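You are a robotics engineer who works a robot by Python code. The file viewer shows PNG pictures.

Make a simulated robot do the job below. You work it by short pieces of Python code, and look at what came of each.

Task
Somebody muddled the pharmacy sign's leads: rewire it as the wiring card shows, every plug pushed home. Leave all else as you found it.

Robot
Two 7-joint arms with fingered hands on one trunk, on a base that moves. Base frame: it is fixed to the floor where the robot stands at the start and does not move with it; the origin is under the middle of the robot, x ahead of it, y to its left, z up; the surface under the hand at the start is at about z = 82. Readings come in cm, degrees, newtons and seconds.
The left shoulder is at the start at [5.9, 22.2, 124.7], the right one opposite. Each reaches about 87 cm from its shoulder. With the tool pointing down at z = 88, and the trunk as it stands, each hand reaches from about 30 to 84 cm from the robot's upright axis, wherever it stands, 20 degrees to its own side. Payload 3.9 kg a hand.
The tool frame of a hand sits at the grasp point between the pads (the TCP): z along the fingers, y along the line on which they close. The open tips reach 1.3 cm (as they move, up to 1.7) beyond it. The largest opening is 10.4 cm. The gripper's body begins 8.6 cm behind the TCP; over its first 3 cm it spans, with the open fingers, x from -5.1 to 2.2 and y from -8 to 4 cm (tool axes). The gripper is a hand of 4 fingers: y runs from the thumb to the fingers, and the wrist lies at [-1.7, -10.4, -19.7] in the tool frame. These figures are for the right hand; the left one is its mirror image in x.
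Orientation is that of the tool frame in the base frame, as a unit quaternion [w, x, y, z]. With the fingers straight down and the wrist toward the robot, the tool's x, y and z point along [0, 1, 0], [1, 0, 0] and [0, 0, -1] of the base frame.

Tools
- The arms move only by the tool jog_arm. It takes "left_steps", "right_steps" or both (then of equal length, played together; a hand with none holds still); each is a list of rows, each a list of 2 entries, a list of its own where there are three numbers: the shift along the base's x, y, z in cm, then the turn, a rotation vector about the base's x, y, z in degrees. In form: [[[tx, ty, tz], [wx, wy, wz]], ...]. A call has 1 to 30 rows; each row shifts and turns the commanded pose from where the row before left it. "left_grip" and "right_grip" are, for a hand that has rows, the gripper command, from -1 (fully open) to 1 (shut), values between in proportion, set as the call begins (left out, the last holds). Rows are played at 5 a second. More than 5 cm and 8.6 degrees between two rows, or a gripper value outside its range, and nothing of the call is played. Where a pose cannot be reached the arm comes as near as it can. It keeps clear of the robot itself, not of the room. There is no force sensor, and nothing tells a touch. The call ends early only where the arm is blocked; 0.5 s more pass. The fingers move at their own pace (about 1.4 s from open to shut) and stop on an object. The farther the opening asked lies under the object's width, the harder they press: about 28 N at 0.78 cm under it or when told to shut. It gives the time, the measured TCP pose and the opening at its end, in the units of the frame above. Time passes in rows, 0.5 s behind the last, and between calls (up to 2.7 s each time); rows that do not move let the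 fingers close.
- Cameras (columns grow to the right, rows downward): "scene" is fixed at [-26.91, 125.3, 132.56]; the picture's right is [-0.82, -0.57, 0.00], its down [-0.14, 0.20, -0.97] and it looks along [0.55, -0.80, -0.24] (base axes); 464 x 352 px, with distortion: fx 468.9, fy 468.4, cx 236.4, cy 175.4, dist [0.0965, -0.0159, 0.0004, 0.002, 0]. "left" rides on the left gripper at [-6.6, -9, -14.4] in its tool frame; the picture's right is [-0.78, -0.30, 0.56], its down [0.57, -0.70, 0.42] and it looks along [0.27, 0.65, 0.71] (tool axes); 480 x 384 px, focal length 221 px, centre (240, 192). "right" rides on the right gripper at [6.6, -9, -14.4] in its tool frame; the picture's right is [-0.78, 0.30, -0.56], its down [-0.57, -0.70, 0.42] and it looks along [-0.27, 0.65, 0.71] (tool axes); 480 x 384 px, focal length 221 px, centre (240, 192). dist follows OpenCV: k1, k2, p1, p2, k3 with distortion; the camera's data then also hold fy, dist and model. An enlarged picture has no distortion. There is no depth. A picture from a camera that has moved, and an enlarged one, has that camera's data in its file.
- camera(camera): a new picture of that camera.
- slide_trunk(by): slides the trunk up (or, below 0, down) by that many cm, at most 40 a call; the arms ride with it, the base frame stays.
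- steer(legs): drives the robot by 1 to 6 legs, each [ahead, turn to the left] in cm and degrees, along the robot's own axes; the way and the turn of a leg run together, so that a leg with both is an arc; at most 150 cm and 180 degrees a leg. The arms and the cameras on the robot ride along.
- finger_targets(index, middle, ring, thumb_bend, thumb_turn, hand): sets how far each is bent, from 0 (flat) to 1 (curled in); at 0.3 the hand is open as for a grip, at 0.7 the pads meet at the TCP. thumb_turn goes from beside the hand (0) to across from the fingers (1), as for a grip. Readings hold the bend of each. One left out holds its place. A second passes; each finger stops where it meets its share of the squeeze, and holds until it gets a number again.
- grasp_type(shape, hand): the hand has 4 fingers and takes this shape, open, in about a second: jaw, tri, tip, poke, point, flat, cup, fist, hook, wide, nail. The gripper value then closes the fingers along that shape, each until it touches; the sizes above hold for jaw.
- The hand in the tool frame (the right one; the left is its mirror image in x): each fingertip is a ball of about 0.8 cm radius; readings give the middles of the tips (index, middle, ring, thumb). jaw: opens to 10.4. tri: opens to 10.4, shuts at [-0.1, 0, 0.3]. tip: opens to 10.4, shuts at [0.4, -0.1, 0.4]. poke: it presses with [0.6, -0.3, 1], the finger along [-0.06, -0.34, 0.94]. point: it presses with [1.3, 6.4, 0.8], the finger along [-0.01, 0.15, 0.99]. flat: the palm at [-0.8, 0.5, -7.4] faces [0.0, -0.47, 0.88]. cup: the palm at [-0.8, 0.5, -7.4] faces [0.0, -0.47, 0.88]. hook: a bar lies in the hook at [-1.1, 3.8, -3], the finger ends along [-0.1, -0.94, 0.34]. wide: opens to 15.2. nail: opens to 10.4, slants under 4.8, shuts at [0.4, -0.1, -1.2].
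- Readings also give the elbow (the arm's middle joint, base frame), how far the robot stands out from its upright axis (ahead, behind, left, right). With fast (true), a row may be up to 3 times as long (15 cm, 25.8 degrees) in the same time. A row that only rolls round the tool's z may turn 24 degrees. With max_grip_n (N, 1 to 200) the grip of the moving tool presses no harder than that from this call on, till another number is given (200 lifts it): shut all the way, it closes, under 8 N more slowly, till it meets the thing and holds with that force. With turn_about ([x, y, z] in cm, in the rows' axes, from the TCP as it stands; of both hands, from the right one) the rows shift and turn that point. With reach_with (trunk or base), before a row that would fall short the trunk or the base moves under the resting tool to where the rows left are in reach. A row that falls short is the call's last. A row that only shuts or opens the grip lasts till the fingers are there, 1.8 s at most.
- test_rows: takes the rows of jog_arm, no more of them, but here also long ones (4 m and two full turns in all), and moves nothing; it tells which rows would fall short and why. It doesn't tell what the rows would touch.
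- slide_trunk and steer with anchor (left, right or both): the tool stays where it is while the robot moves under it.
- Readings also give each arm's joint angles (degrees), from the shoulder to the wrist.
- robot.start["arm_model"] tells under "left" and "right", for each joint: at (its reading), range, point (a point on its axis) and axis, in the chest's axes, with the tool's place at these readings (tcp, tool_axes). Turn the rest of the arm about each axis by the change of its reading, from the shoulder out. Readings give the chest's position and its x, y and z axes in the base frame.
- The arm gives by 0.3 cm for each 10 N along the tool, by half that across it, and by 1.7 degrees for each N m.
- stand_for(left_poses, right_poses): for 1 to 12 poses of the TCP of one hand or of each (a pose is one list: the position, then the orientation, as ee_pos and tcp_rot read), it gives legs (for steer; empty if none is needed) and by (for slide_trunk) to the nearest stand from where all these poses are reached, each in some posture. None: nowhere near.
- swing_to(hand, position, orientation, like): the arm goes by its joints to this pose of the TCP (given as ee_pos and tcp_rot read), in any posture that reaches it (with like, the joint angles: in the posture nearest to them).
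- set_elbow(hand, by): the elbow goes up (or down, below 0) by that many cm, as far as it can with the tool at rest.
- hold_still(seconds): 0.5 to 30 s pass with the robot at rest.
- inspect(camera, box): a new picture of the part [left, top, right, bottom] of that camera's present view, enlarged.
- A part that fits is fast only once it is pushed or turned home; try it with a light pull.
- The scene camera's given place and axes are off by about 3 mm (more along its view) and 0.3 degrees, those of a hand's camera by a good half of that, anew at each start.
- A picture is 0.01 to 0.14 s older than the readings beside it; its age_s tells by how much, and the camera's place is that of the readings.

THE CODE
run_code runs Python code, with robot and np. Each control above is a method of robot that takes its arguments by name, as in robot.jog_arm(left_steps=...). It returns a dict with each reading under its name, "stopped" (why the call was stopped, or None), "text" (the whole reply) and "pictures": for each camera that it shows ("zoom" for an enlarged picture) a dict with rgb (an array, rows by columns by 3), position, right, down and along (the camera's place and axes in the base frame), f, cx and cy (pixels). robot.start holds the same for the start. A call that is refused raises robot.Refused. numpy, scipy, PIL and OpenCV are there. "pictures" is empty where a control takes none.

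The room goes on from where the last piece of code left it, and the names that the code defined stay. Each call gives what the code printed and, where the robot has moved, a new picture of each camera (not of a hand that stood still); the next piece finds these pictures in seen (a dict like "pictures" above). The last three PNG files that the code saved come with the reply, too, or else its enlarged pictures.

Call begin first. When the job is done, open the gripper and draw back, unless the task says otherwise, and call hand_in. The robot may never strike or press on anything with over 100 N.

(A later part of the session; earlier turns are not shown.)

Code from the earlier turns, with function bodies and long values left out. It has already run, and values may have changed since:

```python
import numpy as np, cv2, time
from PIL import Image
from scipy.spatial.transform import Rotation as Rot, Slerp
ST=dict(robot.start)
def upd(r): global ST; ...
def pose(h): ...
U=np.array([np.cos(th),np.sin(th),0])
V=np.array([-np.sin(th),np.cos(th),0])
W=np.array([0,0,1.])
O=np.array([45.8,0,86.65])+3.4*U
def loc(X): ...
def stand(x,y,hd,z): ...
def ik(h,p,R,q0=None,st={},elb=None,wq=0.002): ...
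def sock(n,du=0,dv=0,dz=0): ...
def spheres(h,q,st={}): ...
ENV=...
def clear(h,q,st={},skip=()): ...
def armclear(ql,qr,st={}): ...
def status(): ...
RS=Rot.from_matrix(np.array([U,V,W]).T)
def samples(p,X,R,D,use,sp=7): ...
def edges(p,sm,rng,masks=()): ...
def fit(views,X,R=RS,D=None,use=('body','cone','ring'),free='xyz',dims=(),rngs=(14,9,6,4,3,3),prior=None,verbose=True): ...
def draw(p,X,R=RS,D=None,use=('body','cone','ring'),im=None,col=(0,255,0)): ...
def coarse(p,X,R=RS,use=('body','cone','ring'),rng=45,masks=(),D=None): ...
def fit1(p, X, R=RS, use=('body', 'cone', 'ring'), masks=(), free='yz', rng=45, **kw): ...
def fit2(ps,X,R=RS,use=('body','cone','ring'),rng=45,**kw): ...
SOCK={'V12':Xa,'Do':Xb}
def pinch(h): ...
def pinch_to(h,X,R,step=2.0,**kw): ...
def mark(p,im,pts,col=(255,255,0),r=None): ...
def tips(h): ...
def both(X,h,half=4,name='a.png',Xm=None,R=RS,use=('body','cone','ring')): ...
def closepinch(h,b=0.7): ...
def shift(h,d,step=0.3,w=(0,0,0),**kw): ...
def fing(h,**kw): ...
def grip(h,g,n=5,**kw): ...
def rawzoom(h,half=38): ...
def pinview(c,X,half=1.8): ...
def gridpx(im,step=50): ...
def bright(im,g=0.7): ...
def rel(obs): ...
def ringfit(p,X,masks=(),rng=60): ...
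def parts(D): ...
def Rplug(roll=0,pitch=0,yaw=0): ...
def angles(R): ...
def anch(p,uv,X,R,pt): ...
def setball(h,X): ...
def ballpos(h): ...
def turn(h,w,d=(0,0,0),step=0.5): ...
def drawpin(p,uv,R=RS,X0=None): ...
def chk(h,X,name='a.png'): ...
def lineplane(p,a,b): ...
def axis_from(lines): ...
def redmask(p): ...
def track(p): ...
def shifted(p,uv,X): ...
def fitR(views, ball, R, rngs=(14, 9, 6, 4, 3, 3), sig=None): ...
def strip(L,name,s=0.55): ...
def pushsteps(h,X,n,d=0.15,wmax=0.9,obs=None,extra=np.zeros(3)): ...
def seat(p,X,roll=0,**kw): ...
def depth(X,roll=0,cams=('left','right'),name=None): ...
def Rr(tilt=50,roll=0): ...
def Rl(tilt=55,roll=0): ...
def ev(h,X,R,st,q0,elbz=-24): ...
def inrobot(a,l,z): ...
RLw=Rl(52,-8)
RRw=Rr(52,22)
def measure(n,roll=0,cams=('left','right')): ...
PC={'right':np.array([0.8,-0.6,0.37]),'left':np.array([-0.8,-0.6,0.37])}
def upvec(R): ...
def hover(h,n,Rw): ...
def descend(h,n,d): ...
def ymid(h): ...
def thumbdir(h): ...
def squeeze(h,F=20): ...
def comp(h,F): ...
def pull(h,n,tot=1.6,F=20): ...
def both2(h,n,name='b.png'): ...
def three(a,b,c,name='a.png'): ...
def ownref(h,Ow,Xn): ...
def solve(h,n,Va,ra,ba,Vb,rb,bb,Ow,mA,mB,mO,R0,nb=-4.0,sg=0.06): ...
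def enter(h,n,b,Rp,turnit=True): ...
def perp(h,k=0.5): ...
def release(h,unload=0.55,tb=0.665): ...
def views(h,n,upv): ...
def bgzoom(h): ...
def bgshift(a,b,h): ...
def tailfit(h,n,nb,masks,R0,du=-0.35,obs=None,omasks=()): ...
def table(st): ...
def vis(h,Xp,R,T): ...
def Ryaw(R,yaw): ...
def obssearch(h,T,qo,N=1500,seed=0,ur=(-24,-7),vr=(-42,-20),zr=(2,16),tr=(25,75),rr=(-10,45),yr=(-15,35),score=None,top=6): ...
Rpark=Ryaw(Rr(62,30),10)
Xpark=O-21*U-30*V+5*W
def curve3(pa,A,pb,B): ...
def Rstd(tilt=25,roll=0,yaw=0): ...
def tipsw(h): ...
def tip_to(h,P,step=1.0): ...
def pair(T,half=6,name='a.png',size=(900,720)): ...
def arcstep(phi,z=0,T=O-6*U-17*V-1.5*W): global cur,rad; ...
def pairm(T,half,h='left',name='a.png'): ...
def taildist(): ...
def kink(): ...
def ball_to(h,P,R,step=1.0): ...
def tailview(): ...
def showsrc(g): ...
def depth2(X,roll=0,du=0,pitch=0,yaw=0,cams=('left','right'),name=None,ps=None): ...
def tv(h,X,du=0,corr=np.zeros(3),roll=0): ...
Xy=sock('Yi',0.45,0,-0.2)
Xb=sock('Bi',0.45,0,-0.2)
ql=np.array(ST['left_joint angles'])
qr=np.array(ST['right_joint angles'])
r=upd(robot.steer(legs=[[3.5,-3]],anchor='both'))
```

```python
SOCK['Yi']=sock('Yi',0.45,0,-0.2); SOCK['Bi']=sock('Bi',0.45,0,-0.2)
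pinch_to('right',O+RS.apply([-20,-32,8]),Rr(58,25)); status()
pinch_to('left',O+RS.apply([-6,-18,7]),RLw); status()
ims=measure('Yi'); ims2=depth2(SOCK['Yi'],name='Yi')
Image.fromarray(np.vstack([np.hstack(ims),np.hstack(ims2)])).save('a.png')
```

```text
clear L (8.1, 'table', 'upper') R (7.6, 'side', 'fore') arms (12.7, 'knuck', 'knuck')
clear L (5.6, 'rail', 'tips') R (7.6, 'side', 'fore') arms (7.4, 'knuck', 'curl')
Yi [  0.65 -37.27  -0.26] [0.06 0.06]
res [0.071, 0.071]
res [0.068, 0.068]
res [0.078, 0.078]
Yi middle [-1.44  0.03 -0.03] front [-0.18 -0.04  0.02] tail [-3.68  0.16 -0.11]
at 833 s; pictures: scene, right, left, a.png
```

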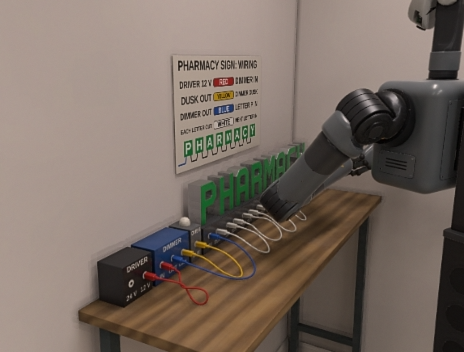

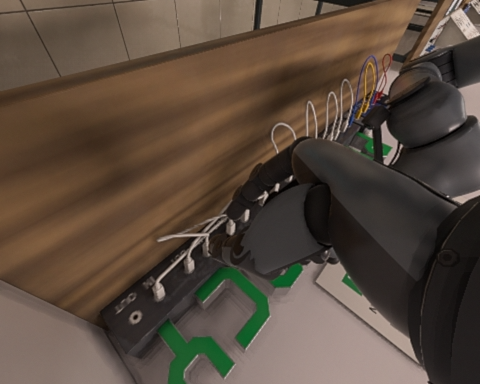

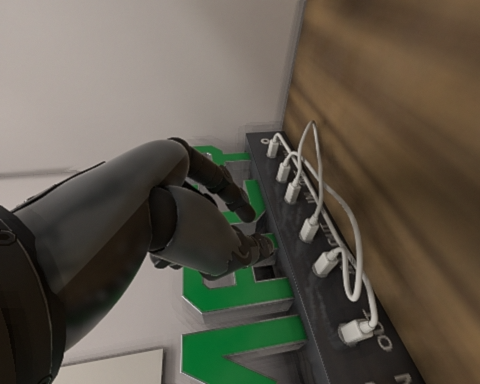

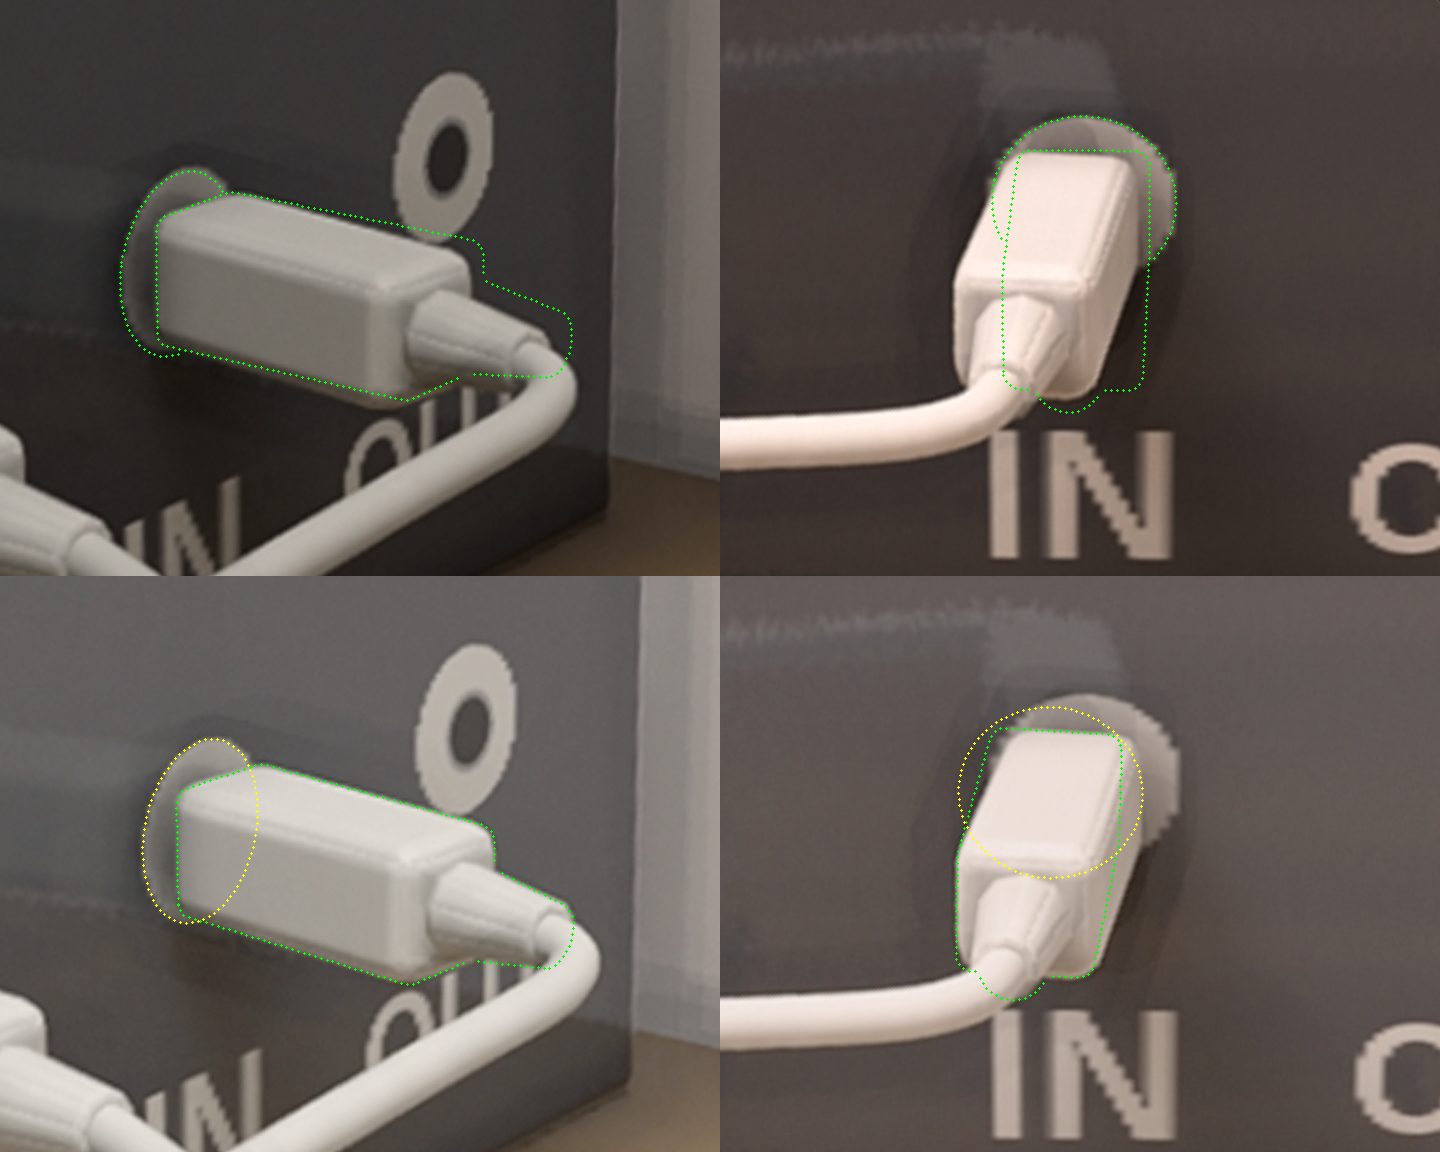

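```python
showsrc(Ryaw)
path=[(-1,-37.3,3),(-1,-37.3,0),(-5,-36.5,0),(-9,-34.5,0),(-13,-31.5,0),(-17,-26,0),(-18,-18,1),(-16,-8,2)]
q=np.array(ST['left_joint angles']); QL=[]
for P in path:
    q,e,pts=ik('left',O+RS.apply(P)-RLw.apply(PC['left']),RLw,q); QL.append(q); print(P,round(e,2),q.round(0).tolist(),clear('left',q,skip=('tips',)),loc(pts[3]).round(0))
SL=[spheres('left',q,{})[0] for q in QL]
def blocked(C,T,S):
    d=T-C; L=np.linalg.norm(d); d/=L; t=np.clip((S[:,:3]-C)@d,0,L-2.0); return (np.linalg.norm(C+t[:,None]*d-S[:,:3],axis=1)-S[:,3]).min()
rs=np.random.RandomState(1); cand=[]; T1=SOCK['Yi']-3*U; T2=O+RS.apply([-11,-31,-3])
for i in range(12000):
    u,v,z,t,ro,y=[rs.uniform(*a) for a in ((-42,-8),(-42,-22),(-2,36),(25,100),(-10,50),(-25,35))]
    R=Ryaw(Rr(t,ro),y); Xp=O+u*U+v*V+z*W
    m1,C=vis('right',Xp,R,T1); m2,_=vis('right',Xp,R,T2)
    if min(m1,m2)<8 or loc(C)[1]<-41.5: continue
    b=min(blocked(C,T1,SL[1]),blocked(C,T2,SL[3]))
    if min(np.min(np.linalg.norm(S[:,:3]-Xp,axis=1)-S[:,3]) for S in SL)<5: continue
    cand.append((min(b,1)*5-np.linalg.norm(C-T1)*0.1,(u,v,z,t,ro,y),Xp,R,b,loc(C)))
cand.sort(key=lambda c:-c[0]); print(len(cand)); out=[]
for s,par,Xp,R,b,C in cand[:400]:
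    q,e,pts=ik('right',Xp-R.apply(PC['right']),R,ST['right_joint angles'])
    if e>0.1: continue
    cl=clear('right',q); ac=min(armclear(ql,q) for ql in QL)
    if cl[0]<3.8 or ac[0]<3.5: continue
    out.append((Xp,R)); print(round(s,1),np.round(par).tolist(),'b',round(b,1),C.round(0),cl,ac,q.round(0).tolist(),loc(pts[3]).round(0))
    if len(out)>=8: break
```

```text
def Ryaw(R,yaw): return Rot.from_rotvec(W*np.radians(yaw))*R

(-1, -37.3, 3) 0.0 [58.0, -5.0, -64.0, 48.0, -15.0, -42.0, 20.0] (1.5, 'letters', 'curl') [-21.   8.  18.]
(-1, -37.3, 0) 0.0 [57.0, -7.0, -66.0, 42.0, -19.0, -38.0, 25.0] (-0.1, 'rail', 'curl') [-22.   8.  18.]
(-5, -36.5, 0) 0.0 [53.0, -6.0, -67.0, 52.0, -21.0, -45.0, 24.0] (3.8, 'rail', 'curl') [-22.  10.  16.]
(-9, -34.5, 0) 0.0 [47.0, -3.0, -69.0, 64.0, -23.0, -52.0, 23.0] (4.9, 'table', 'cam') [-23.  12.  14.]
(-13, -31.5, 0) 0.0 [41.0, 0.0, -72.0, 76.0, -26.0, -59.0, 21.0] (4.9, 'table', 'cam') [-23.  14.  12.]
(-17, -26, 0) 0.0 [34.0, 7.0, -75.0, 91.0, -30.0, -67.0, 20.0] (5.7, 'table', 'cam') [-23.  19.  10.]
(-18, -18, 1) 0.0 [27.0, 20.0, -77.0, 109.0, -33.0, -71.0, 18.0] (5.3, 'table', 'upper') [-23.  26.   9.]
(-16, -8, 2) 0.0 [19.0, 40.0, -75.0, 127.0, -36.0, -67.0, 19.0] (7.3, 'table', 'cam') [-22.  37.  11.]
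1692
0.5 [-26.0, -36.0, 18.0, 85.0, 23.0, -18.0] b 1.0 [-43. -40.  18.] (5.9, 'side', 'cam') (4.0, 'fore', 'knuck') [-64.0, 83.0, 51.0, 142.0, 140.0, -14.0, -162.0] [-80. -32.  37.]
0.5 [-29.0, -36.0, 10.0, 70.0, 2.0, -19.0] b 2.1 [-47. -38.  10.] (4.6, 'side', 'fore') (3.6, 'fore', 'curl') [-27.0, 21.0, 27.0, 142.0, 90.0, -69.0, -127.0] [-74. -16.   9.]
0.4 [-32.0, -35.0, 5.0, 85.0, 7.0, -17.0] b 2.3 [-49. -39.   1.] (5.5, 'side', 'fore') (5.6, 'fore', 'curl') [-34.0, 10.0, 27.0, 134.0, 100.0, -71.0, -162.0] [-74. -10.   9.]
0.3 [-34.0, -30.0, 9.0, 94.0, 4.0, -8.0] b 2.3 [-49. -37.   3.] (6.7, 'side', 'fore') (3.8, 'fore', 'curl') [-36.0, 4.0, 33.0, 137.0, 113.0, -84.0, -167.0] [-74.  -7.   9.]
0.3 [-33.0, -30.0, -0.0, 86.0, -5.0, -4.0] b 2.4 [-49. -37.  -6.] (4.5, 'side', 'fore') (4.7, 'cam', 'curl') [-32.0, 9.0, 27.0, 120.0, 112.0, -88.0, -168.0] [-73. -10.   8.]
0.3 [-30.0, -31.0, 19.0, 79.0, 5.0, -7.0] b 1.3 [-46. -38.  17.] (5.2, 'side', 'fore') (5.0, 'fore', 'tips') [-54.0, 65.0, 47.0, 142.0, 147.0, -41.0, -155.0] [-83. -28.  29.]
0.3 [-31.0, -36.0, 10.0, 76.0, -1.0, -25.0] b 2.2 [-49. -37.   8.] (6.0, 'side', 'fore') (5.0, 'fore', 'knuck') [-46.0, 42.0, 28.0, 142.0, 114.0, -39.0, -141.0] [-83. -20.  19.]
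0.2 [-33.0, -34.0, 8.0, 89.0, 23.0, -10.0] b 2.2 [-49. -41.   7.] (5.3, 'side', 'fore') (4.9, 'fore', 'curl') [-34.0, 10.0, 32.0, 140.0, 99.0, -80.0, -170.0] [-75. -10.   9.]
at 833 s; pictures: none, as the robot has not moved
```

```python
from scipy.spatial.transform import Slerp
def safe_to(h,Xp,R,n=4,mincl=3.0,step=1.5,skip=()):
    p0=pinch(h); R0=pose(h)[1]; sl=Slerp([0,1],Rot.concatenate([R0,R]))
    for i in range(1,n+1):
        t=i/n; r=pinch_to(h,p0+(Xp-p0)*t,sl(t),step=step)
        ql,qr=ST['left_joint angles'],ST['right_joint angles']; q=ql if h=='left' else qr
        cl=clear(h,q,skip=skip); ac=armclear(ql,qr); print(i,loc(pinch(h)),cl,ac,np.round(q).tolist(),loc(np.array(ST[h+'_elbow'])).round(0),r.get('stopped'))
        if r.get('stopped') or cl[0]<mincl or ac[0]<2: print('halt'); return False
    return True
XRb=O+RS.apply([-32,-34,6]); RRb=Ryaw(Rr(80,10),-15)
safe_to('right',XRb,RRb,5)
```

```text
1 [-22.4  -32.39   7.62] (7.1, 'side', 'fore') (9.8, 'knuck', 'curl') [-16.0, 38.0, 8.0, 139.0, 73.0, -68.0, -124.0] [-71. -26.  11.] None
2 [-24.85 -32.85   7.37] (6.6, 'side', 'fore') (12.3, 'knuck', 'curl') [-23.0, 34.0, 13.0, 140.0, 79.0, -66.0, -131.0] [-74. -23.  11.] None
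3 [-27.11 -33.32   6.66] (6.3, 'side', 'fore') (14.7, 'knuck', 'curl') [-29.0, 30.0, 17.0, 141.0, 84.0, -64.0, -139.0] [-76. -19.  11.] None
4 [-29.75 -33.53   6.71] (6.2, 'side', 'fore') (17.1, 'knuck', 'curl') [-34.0, 25.0, 22.0, 140.0, 92.0, -64.0, -147.0] [-77. -16.  11.] None
5 [-31.98 -34.13   5.98] (5.8, 'side', 'fore') (19.3, 'cam', 'curl') [-38.0, 20.0, 26.0, 138.0, 101.0, -65.0, -156.0] [-78. -13.  11.] None
at 837 s; pictures: scene, right
```

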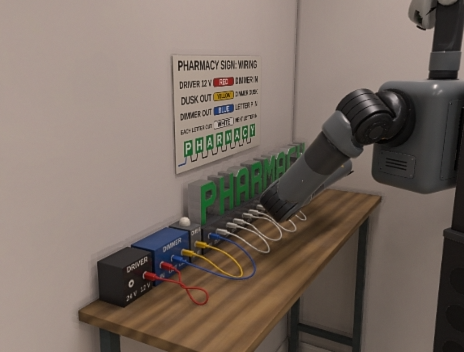

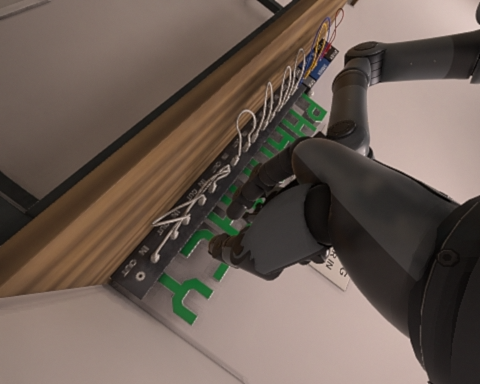

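```python
h='left'; n='Yi'; X=SOCK[n]
safe_to('left',X-5*U+6*W,RLw,3,mincl=2)
d=hover(h,n,RLw); print(ST['left_joint angles'])
```

```text
1 [ -5.42 -24.28   6.52] (4.9, 'rail', 'tips') (14.8, 'cam', 'curl') [40.0, 16.0, -62.0, 96.0, -16.0, -61.0, 9.0] [-18.  21.  12.] None
2 [ -4.85 -31.19   6.1 ] (4.2, 'rail', 'tips') (11.0, 'cam', 'curl') [47.0, 6.0, -62.0, 79.0, -16.0, -57.0, 11.0] [-19.  15.  14.] None
3 [ -4.45 -37.15   5.82] (3.8, 'rail', 'tips') (9.3, 'cam', 'curl') [58.0, -4.0, -66.0, 59.0, -12.0, -51.0, 17.0] [-21.   9.  18.] None
{'index': 0.655, 'thumb_bend': 0.585, 'thumb_turn': 0.93} [0.65, 0.95, 0.97, 0.6, 0.94] [-0.8, 1.48, 0.42] [-0.86, -2.59, 0.32] 2.54 pinch [ -4.47 -37.07   5.89]
clear L (-0.1, 'rail', 'tips') R (5.8, 'side', 'fore') arms (12.2, 'fore', 'curl')
fit loc [  0.65 -37.26  -0.26] rot [0. 0. 0.] n 75 med 1.07 {}
to go [ 0.31 -0.48 -2.63]
[59.4, -2.3, -70.1, 50.8, -12.2, -42.7, 24.2]
at 844 s; pictures: scene, left, a.png
```

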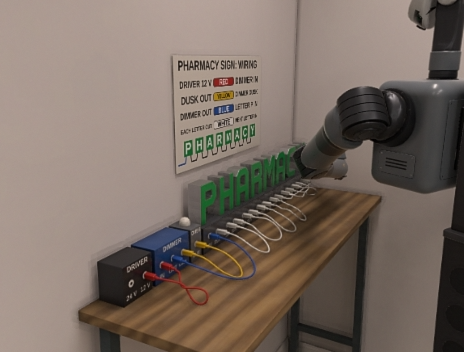

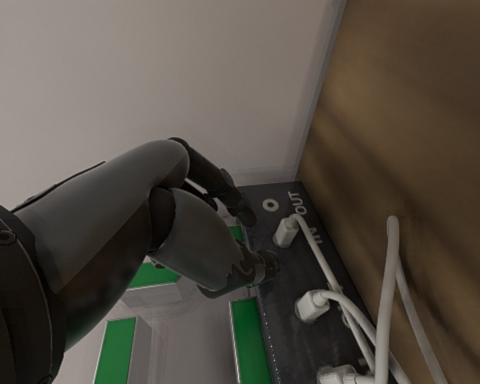

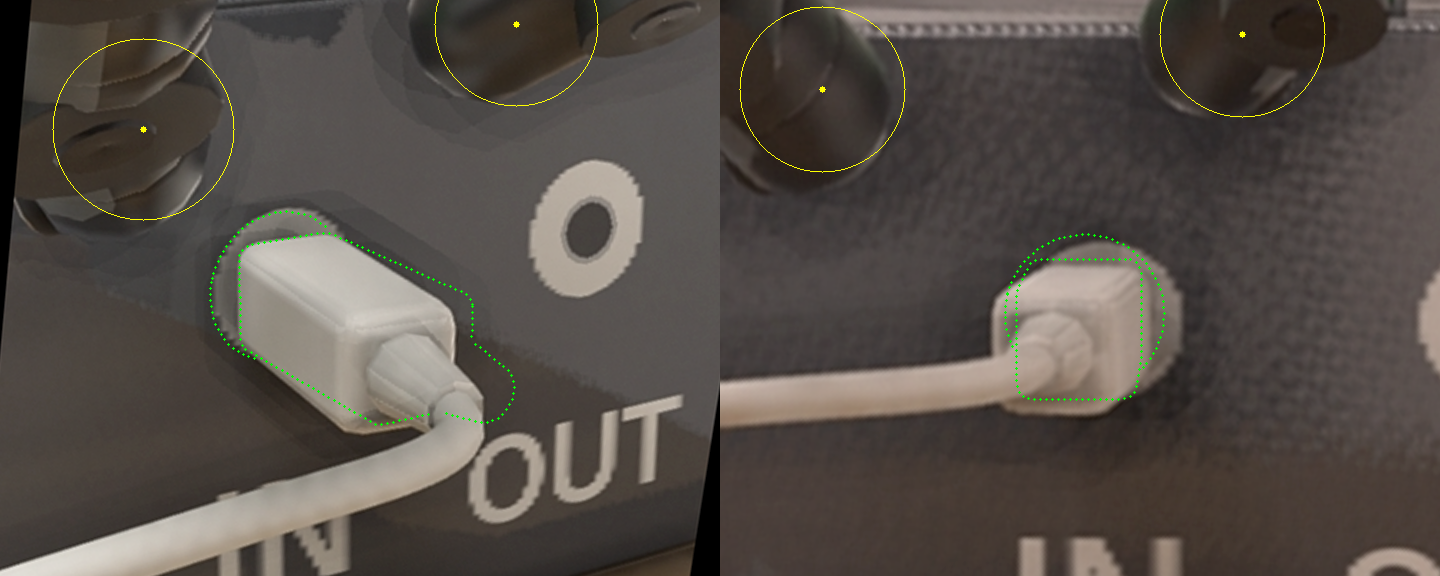

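```python
descend(h,n,d+0.10*W+0.02*V-0.1*U)
```

```text
left pinch [ -0.88 -36.92   1.64] tips [-0.8, 1.48, 0.42] [-0.86, -2.59, 0.32] 2.54
left pinch [ -1.11 -37.27  -0.14] tips [-0.8, 1.48, 0.42] [-0.86, -2.59, 0.32] 2.54
at 846 s; pictures: scene, left, a.png
```

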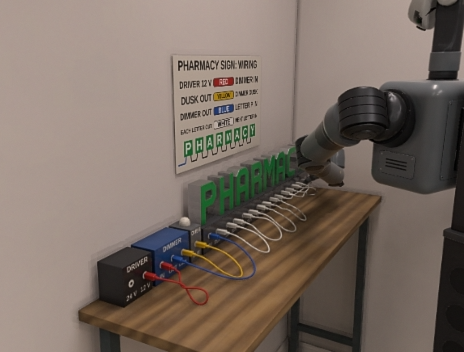

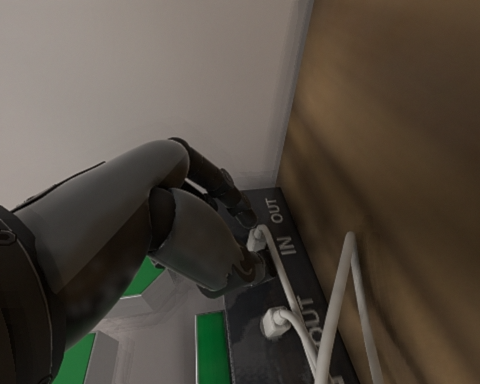

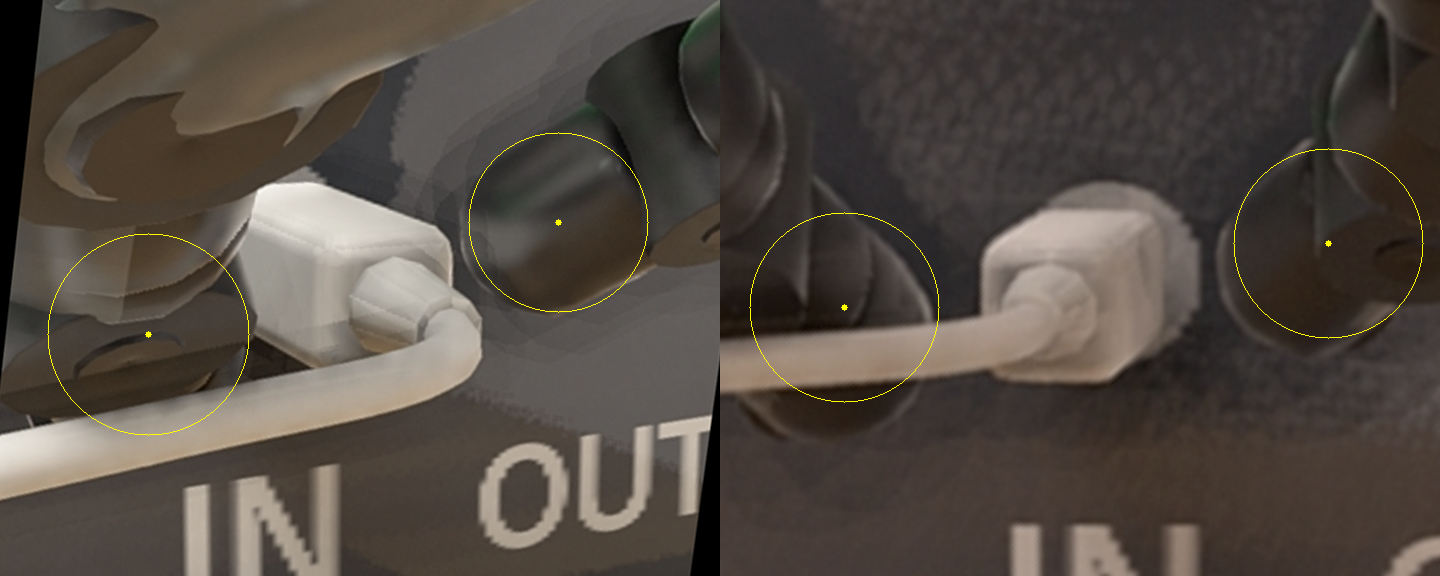

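```python
shift(h,0.15*U,0.2)
squeeze(h,26)
both2(h,n,'a.png');
```

```text
left pinch [ -0.9  -37.29  -0.16] tips [-0.8, 1.48, 0.42] [-0.86, -2.59, 0.32] 2.54
{'index': 0.72, 'thumb_bend': 0.645} [0.72, 0.95, 0.97, 0.67, 0.95] [-0.7, 0.38, 0.21] [-0.93, -1.96, 0.42] 0.89 pinch [ -0.98 -37.23  -0.1 ]
{'index': 0.85} [0.71, 0.95, 0.97, 0.65, 0.95] [-0.67, 0.56, 0.23] [-0.87, -1.83, 0.36] 0.9 pinch [ -0.89 -37.19  -0.13]
{'thumb_bend': 0.9} [0.69, 0.95, 0.97, 0.68, 0.96] [-0.79, 0.98, 0.3] [-0.85, -1.24, 0.31] 0.8 pinch [ -0.95 -37.06  -0.22]
at 850 s; pictures: scene, left, a.png
```

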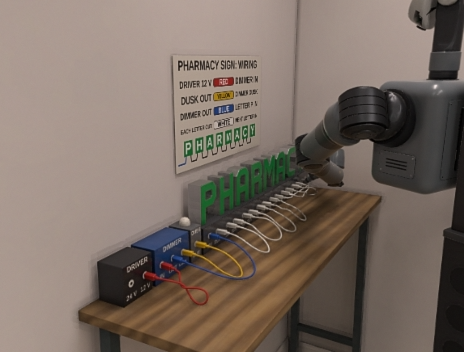

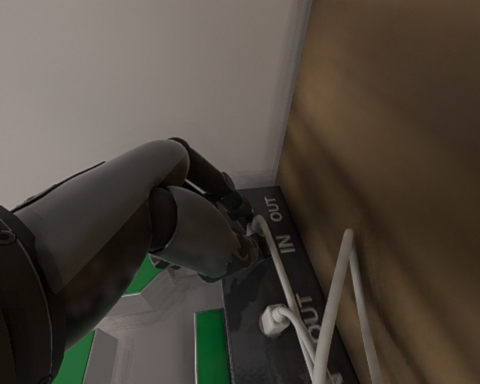

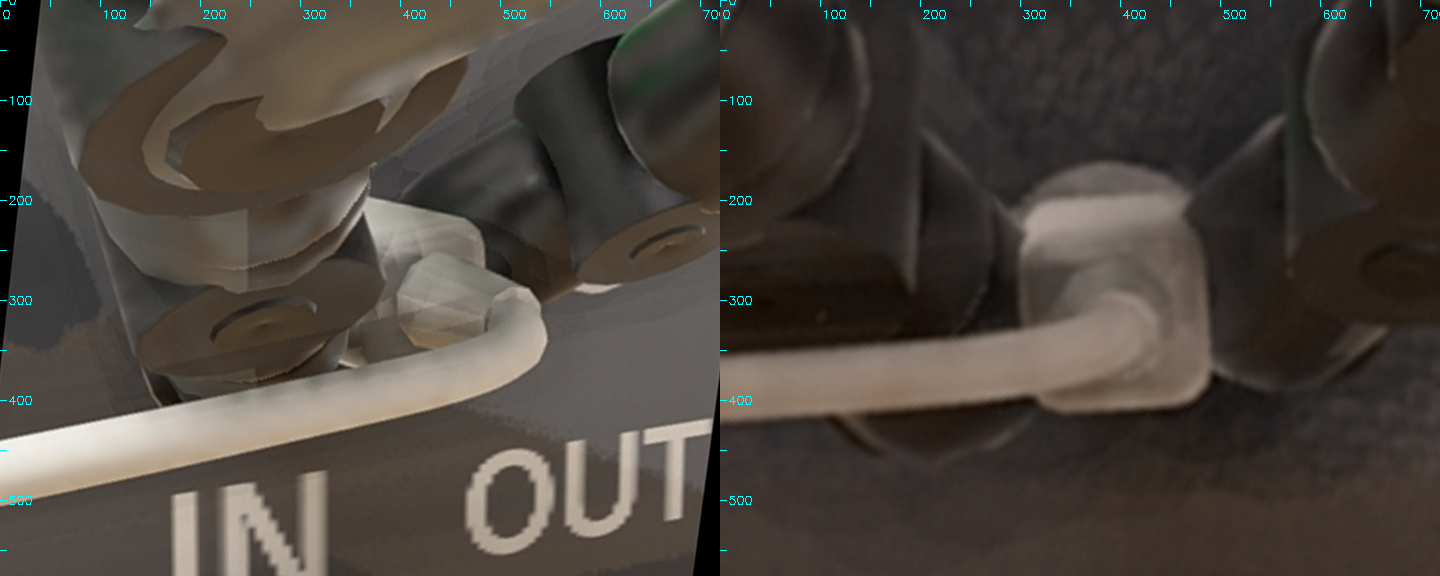

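```python
shift(h,0.5*thumbdir(h),0.2)
p1,q1=both2(h,n,'b.png')
shift(h,-0.45*(U+perp(h,0.5)),0.15)
p2,q2=both2(h,n,'b.png')
Image.fromarray(np.vstack([np.hstack([gridpx(bright(a['rgb'],0.8)),gridpx(bright(b['rgb'],0.7))]) for a,b in ((p1,q1),(p2,q2))])).save('b.png')
```

```text
left pinch [ -1.1  -36.73  -0.21] tips [-0.76, 1.05, 0.4] [-0.71, -1.17, 0.3] 0.81
left pinch [ -1.08 -36.83  -0.14] tips [-0.76, 1.05, 0.4] [-0.61, -1.24, 0.29] 0.82
at 853 s; pictures: scene, left, b.png
```

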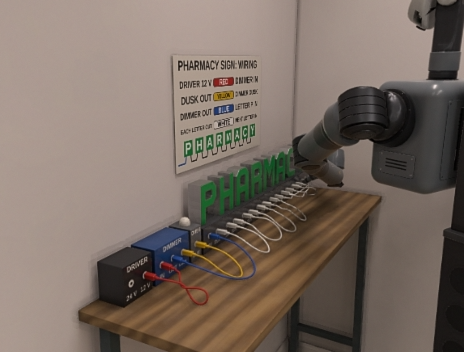

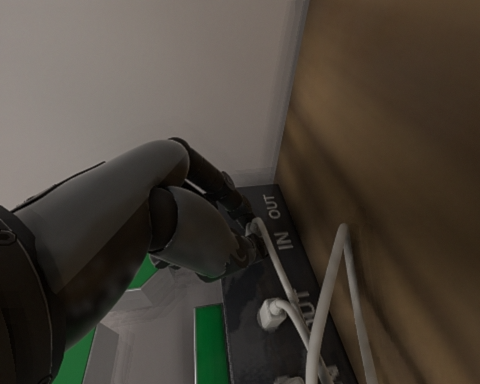

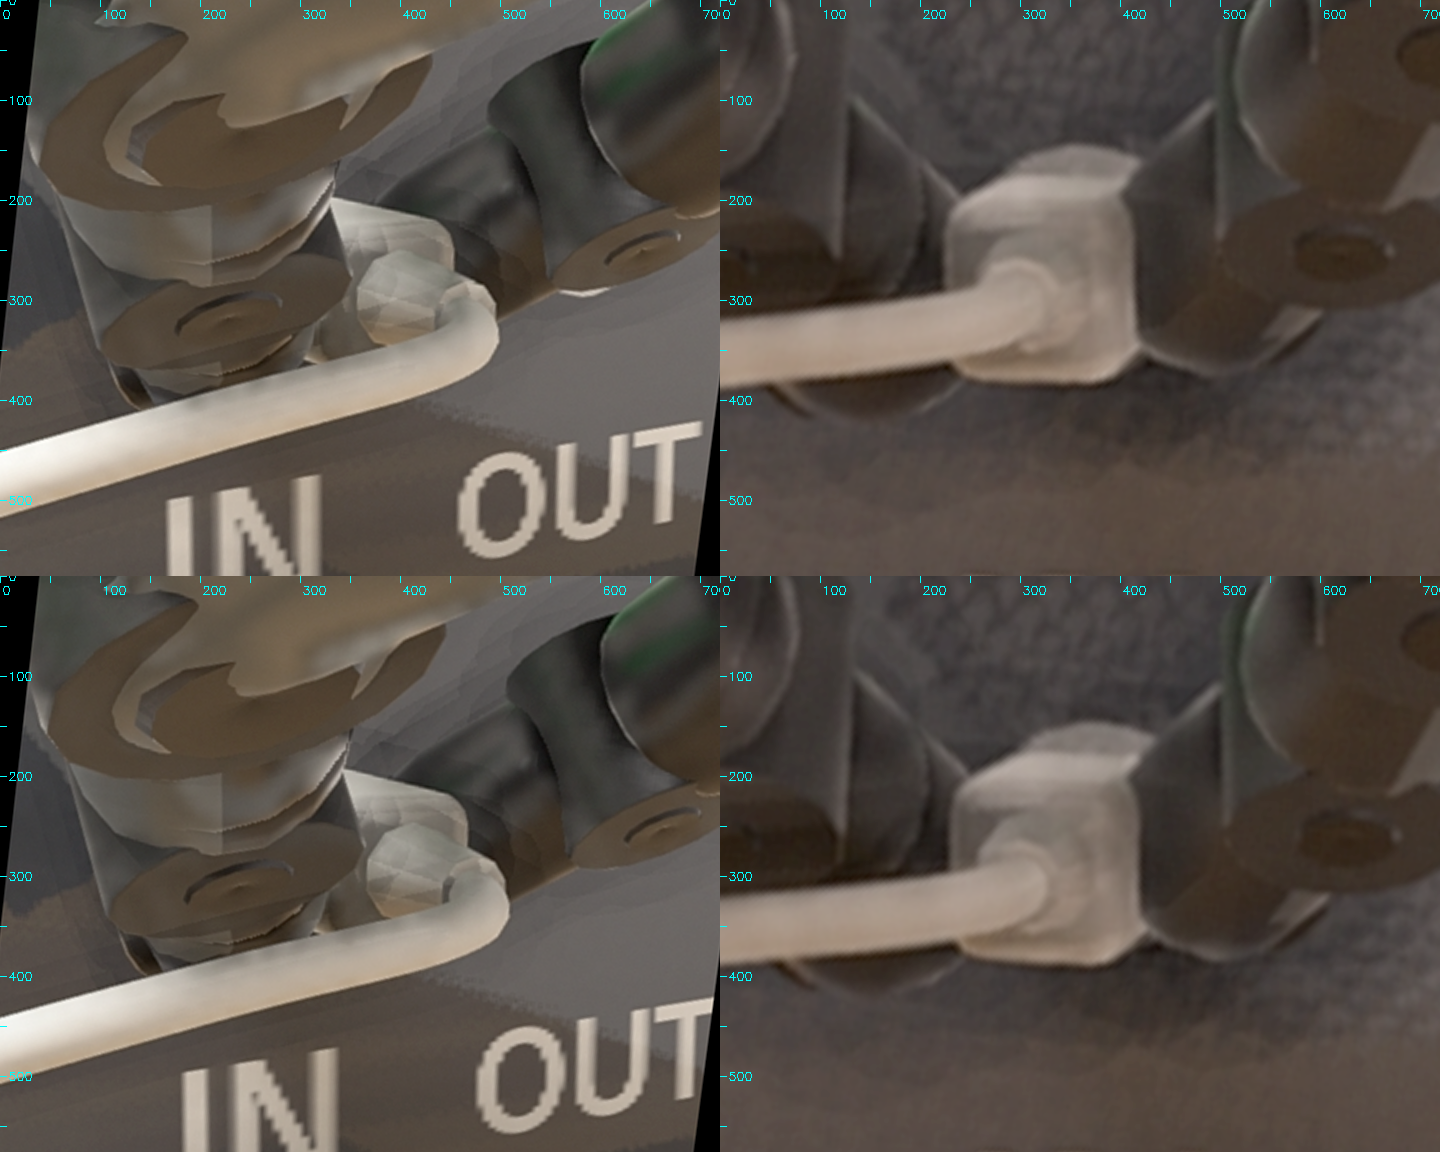

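```python
def pullview(h,n,steps,name='b.png'):
    rows=[]
    for dvec in steps:
        shift(h,dvec,0.15); a,b=both2(h,n,name); rows.append(np.hstack([gridpx(bright(a['rgb'],0.8)),gridpx(bright(b['rgb'],0.7))]))
    Image.fromarray(np.vstack(rows)).save(name)
pullview(h,n,[-0.25*V-0.1*U,-0.3*(U+perp(h,0.4))])
```

```text
left pinch [ -1.13 -36.85  -0.25] tips [-0.76, 1.05, 0.4] [-0.61, -1.24, 0.29] 0.82
left pinch [ -1.18 -36.87  -0.21] tips [-0.76, 1.05, 0.4] [-0.47, -1.18, 0.27] 0.83
at 854 s; pictures: scene, b.png
```

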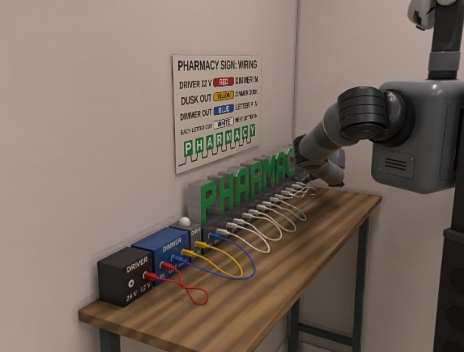

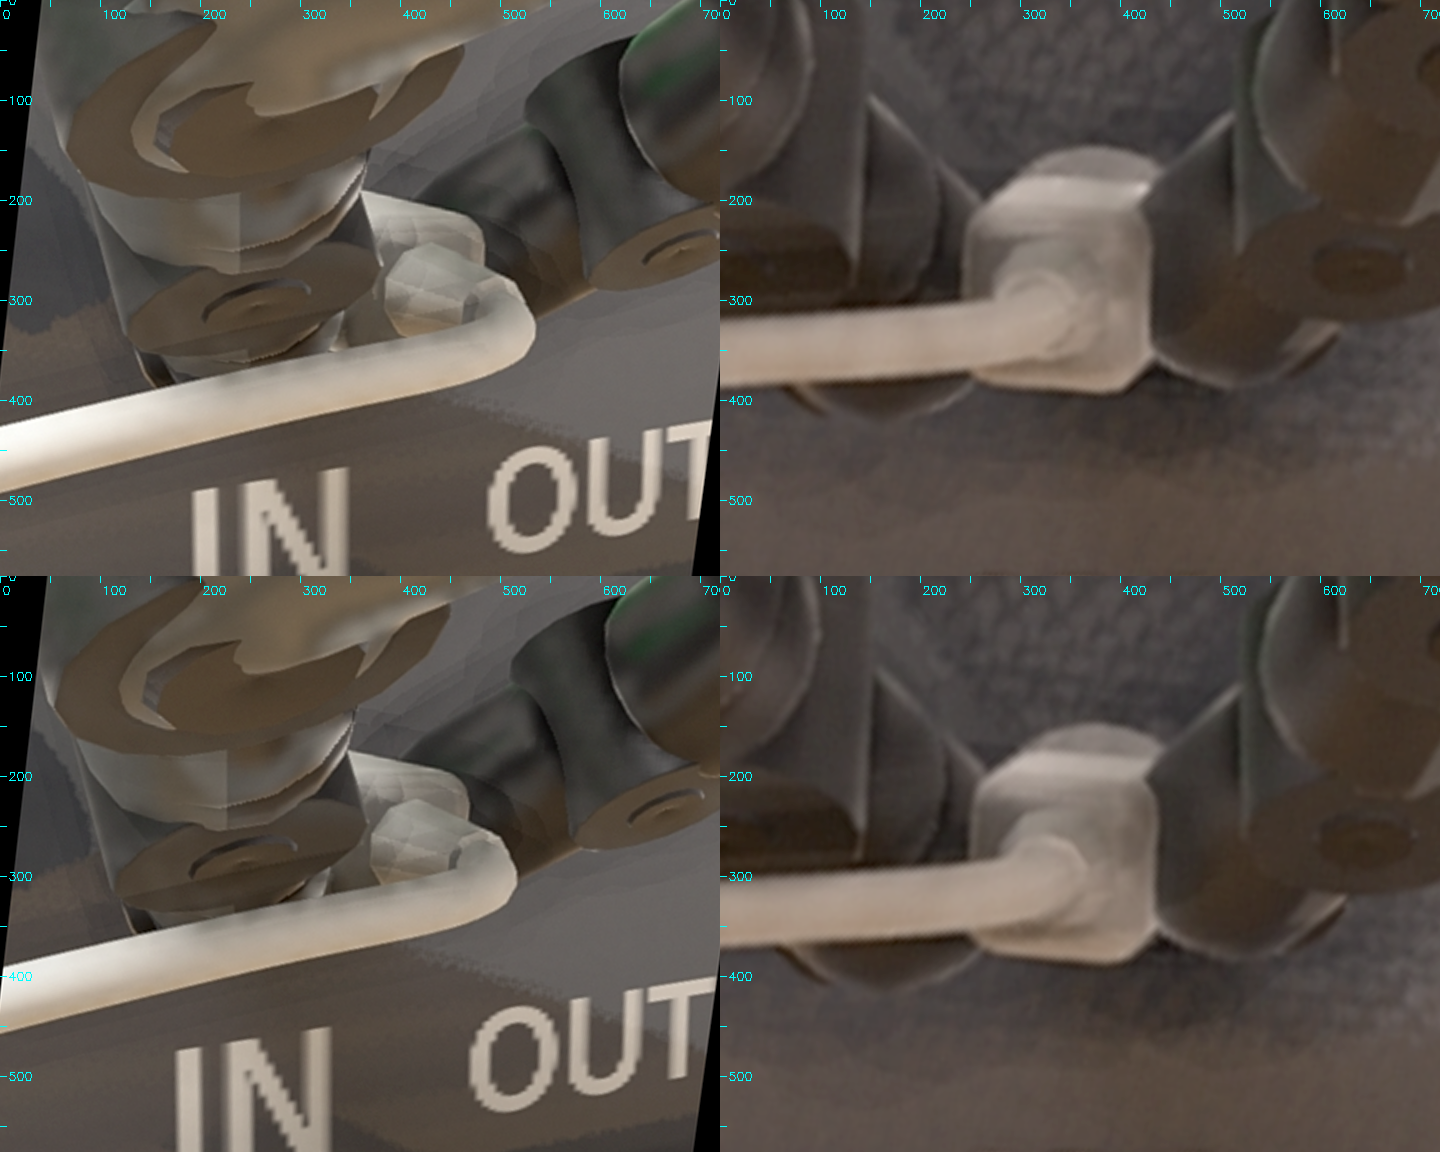

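```python
pullview(h,n,[-0.15*V-0.1*W-0.1*U,-0.25*(U+perp(h,0.3))])
```

```text
left pinch [ -1.14 -36.86  -0.32] tips [-0.76, 1.05, 0.4] [-0.47, -1.18, 0.27] 0.83
left pinch [ -1.25 -36.83  -0.52] tips [-0.76, 1.05, 0.4] [-0.46, -1.21, 0.26] 0.83
at 855 s; pictures: scene, b.png
```

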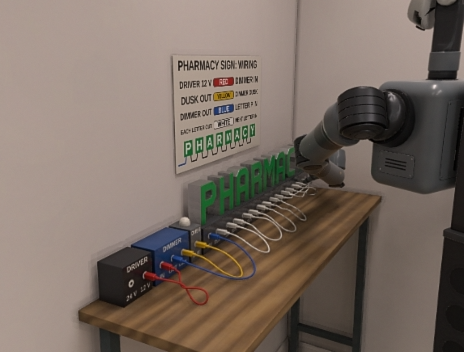

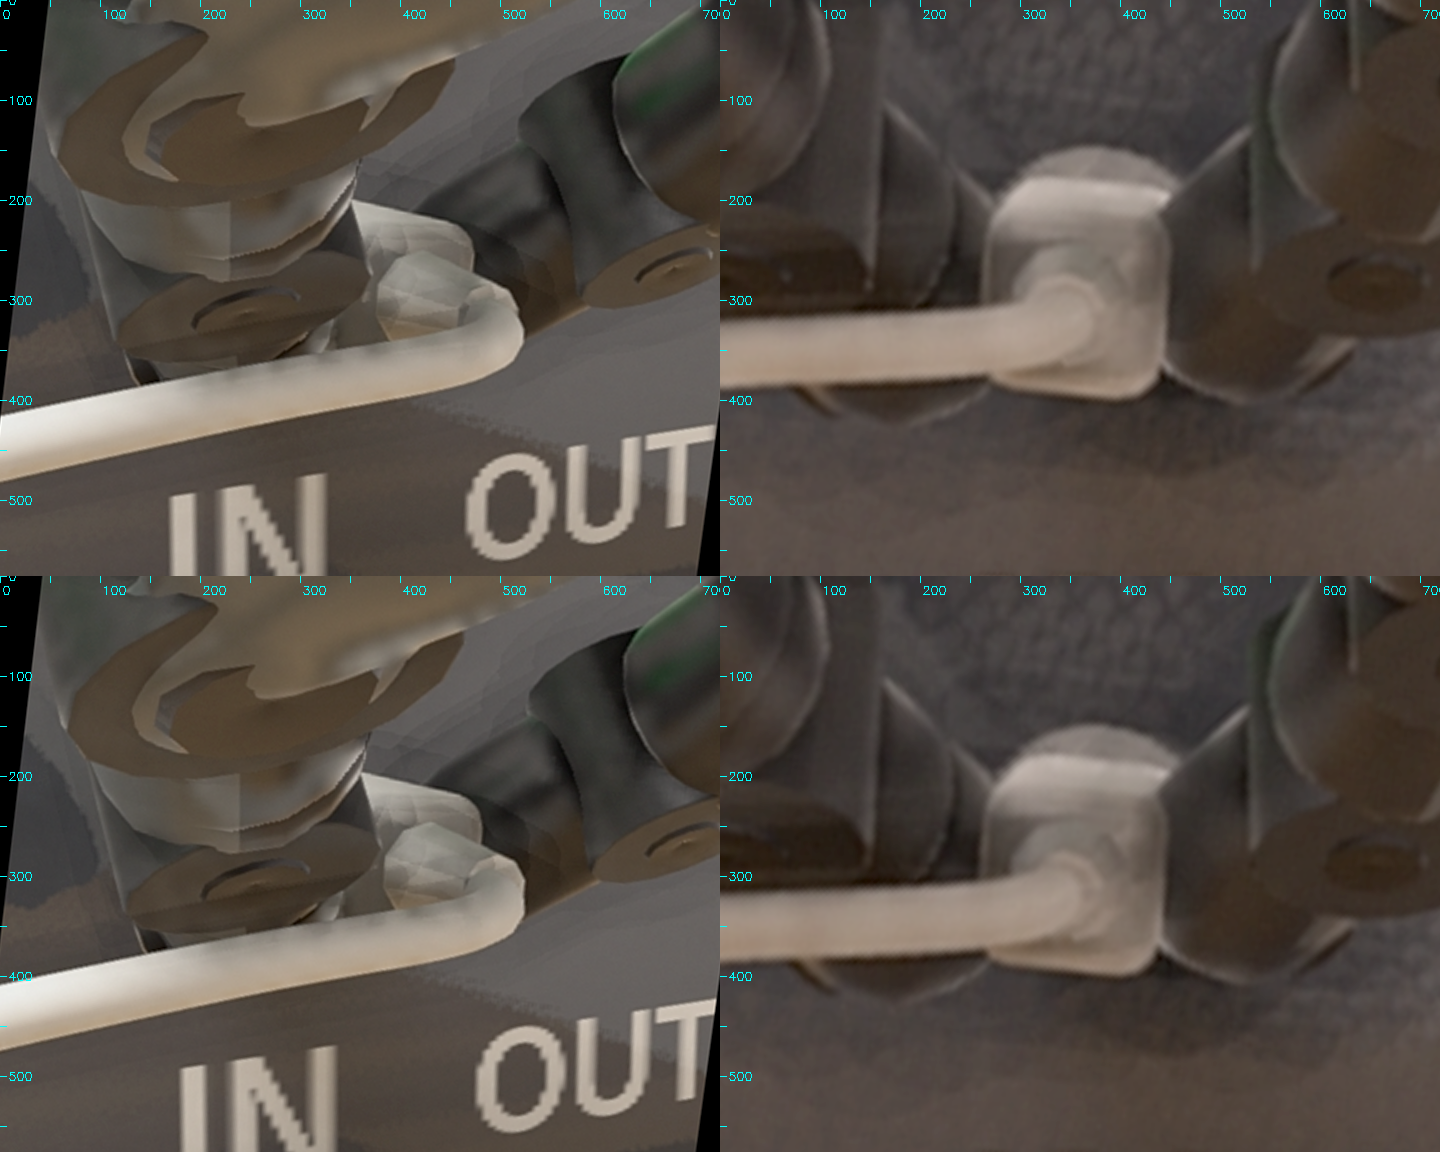

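```python
pullview(h,n,[-0.2*(U+perp(h,0.3))])
```

```text
left pinch [ -1.45 -36.79  -0.3 ] tips [-0.76, 1.05, 0.4] [-0.46, -1.21, 0.26] 0.83
at 856 s; pictures: scene, b.png
```

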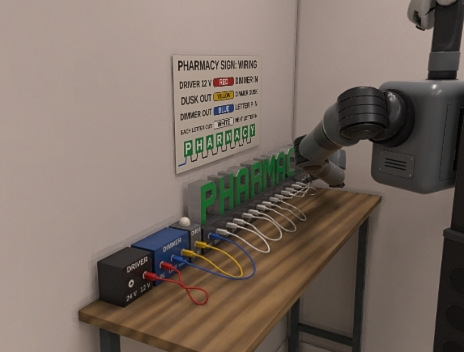

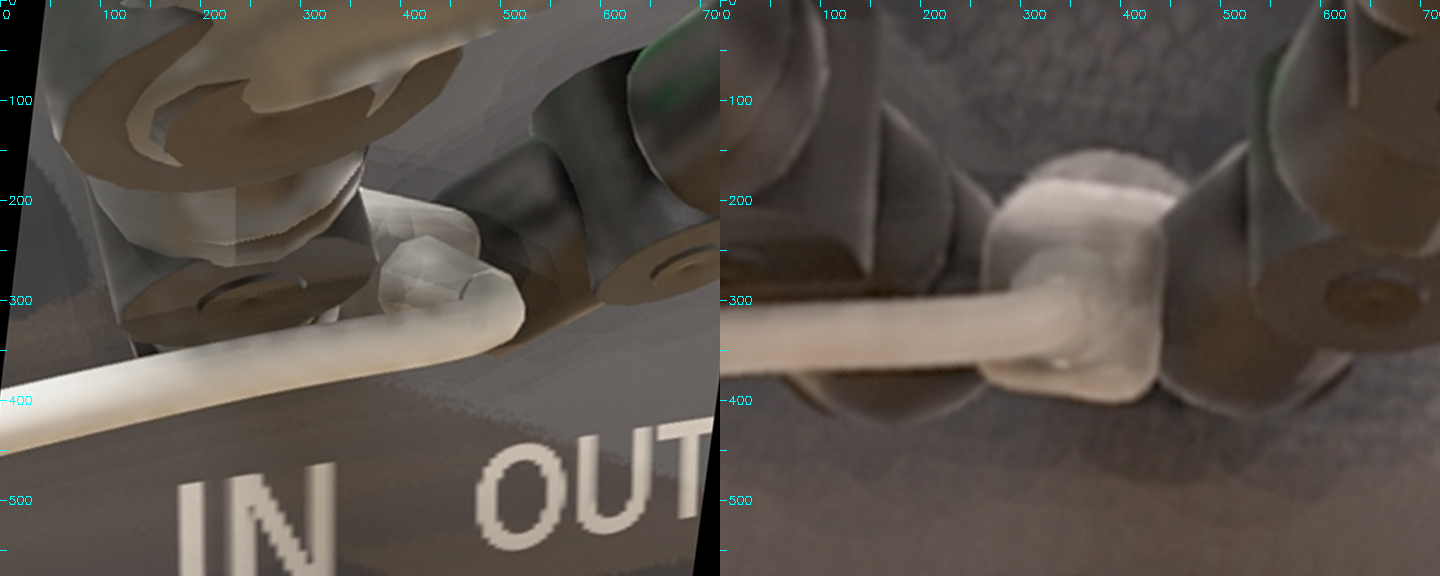

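```python
pullview(h,n,[-0.15*V-0.12*W])
```

```text
left pinch [ -1.48 -36.84  -0.35] tips [-0.76, 1.05, 0.4] [-0.46, -1.21, 0.26] 0.83
at 857 s; pictures: scene, b.png
```

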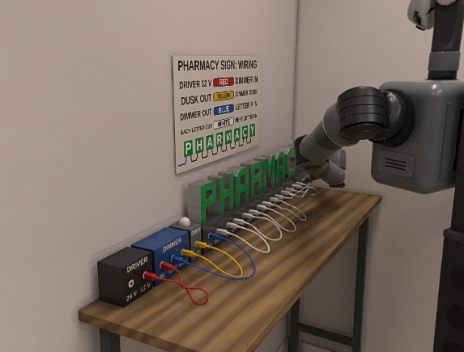

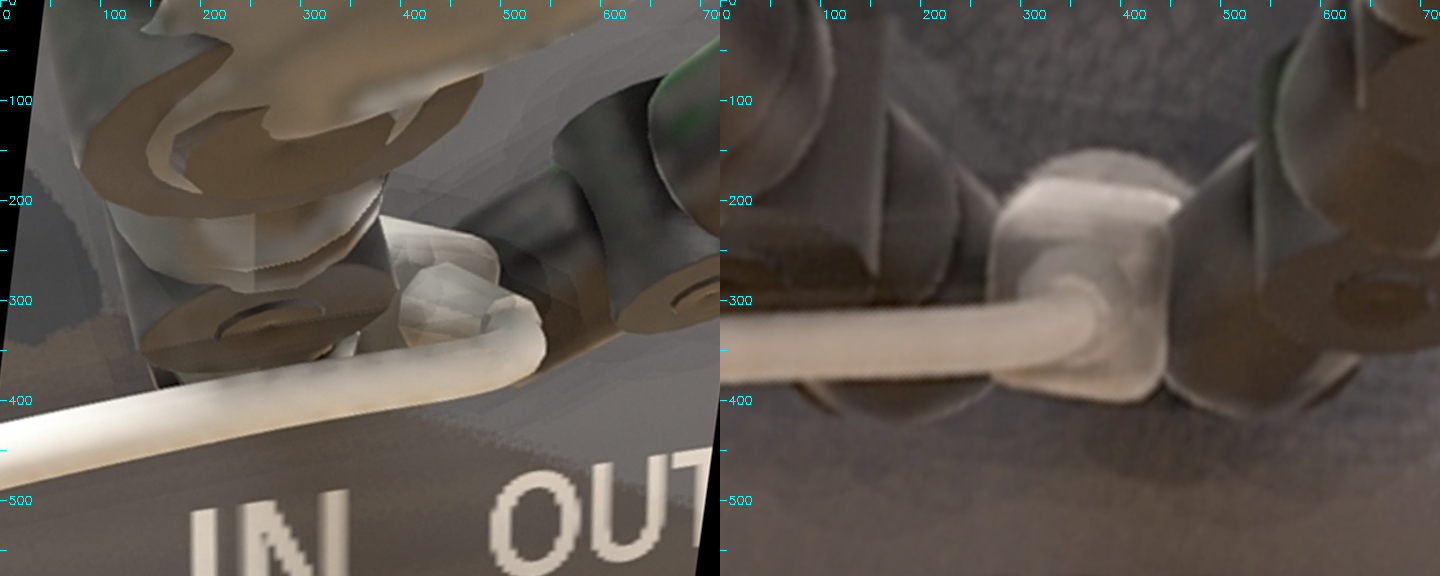

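```python
print((RLw.inv()*pose(h)[1]).as_rotvec(degrees=True).round(1), RS.inv().apply((pose(h)[1]*RLw.inv()).as_rotvec(degrees=True)).round(1))
pullview(h,n,[-0.2*U-0.05*V-0.05*W])
```

```text
[ 0.6  0.4 -0. ] [ 0.3 -0.4  0.5]
left pinch [ -1.53 -36.98  -0.41] tips [-0.76, 1.05, 0.4] [-0.31, -1.21, 0.37] 0.83
at 858 s; pictures: scene, left, b.png
```

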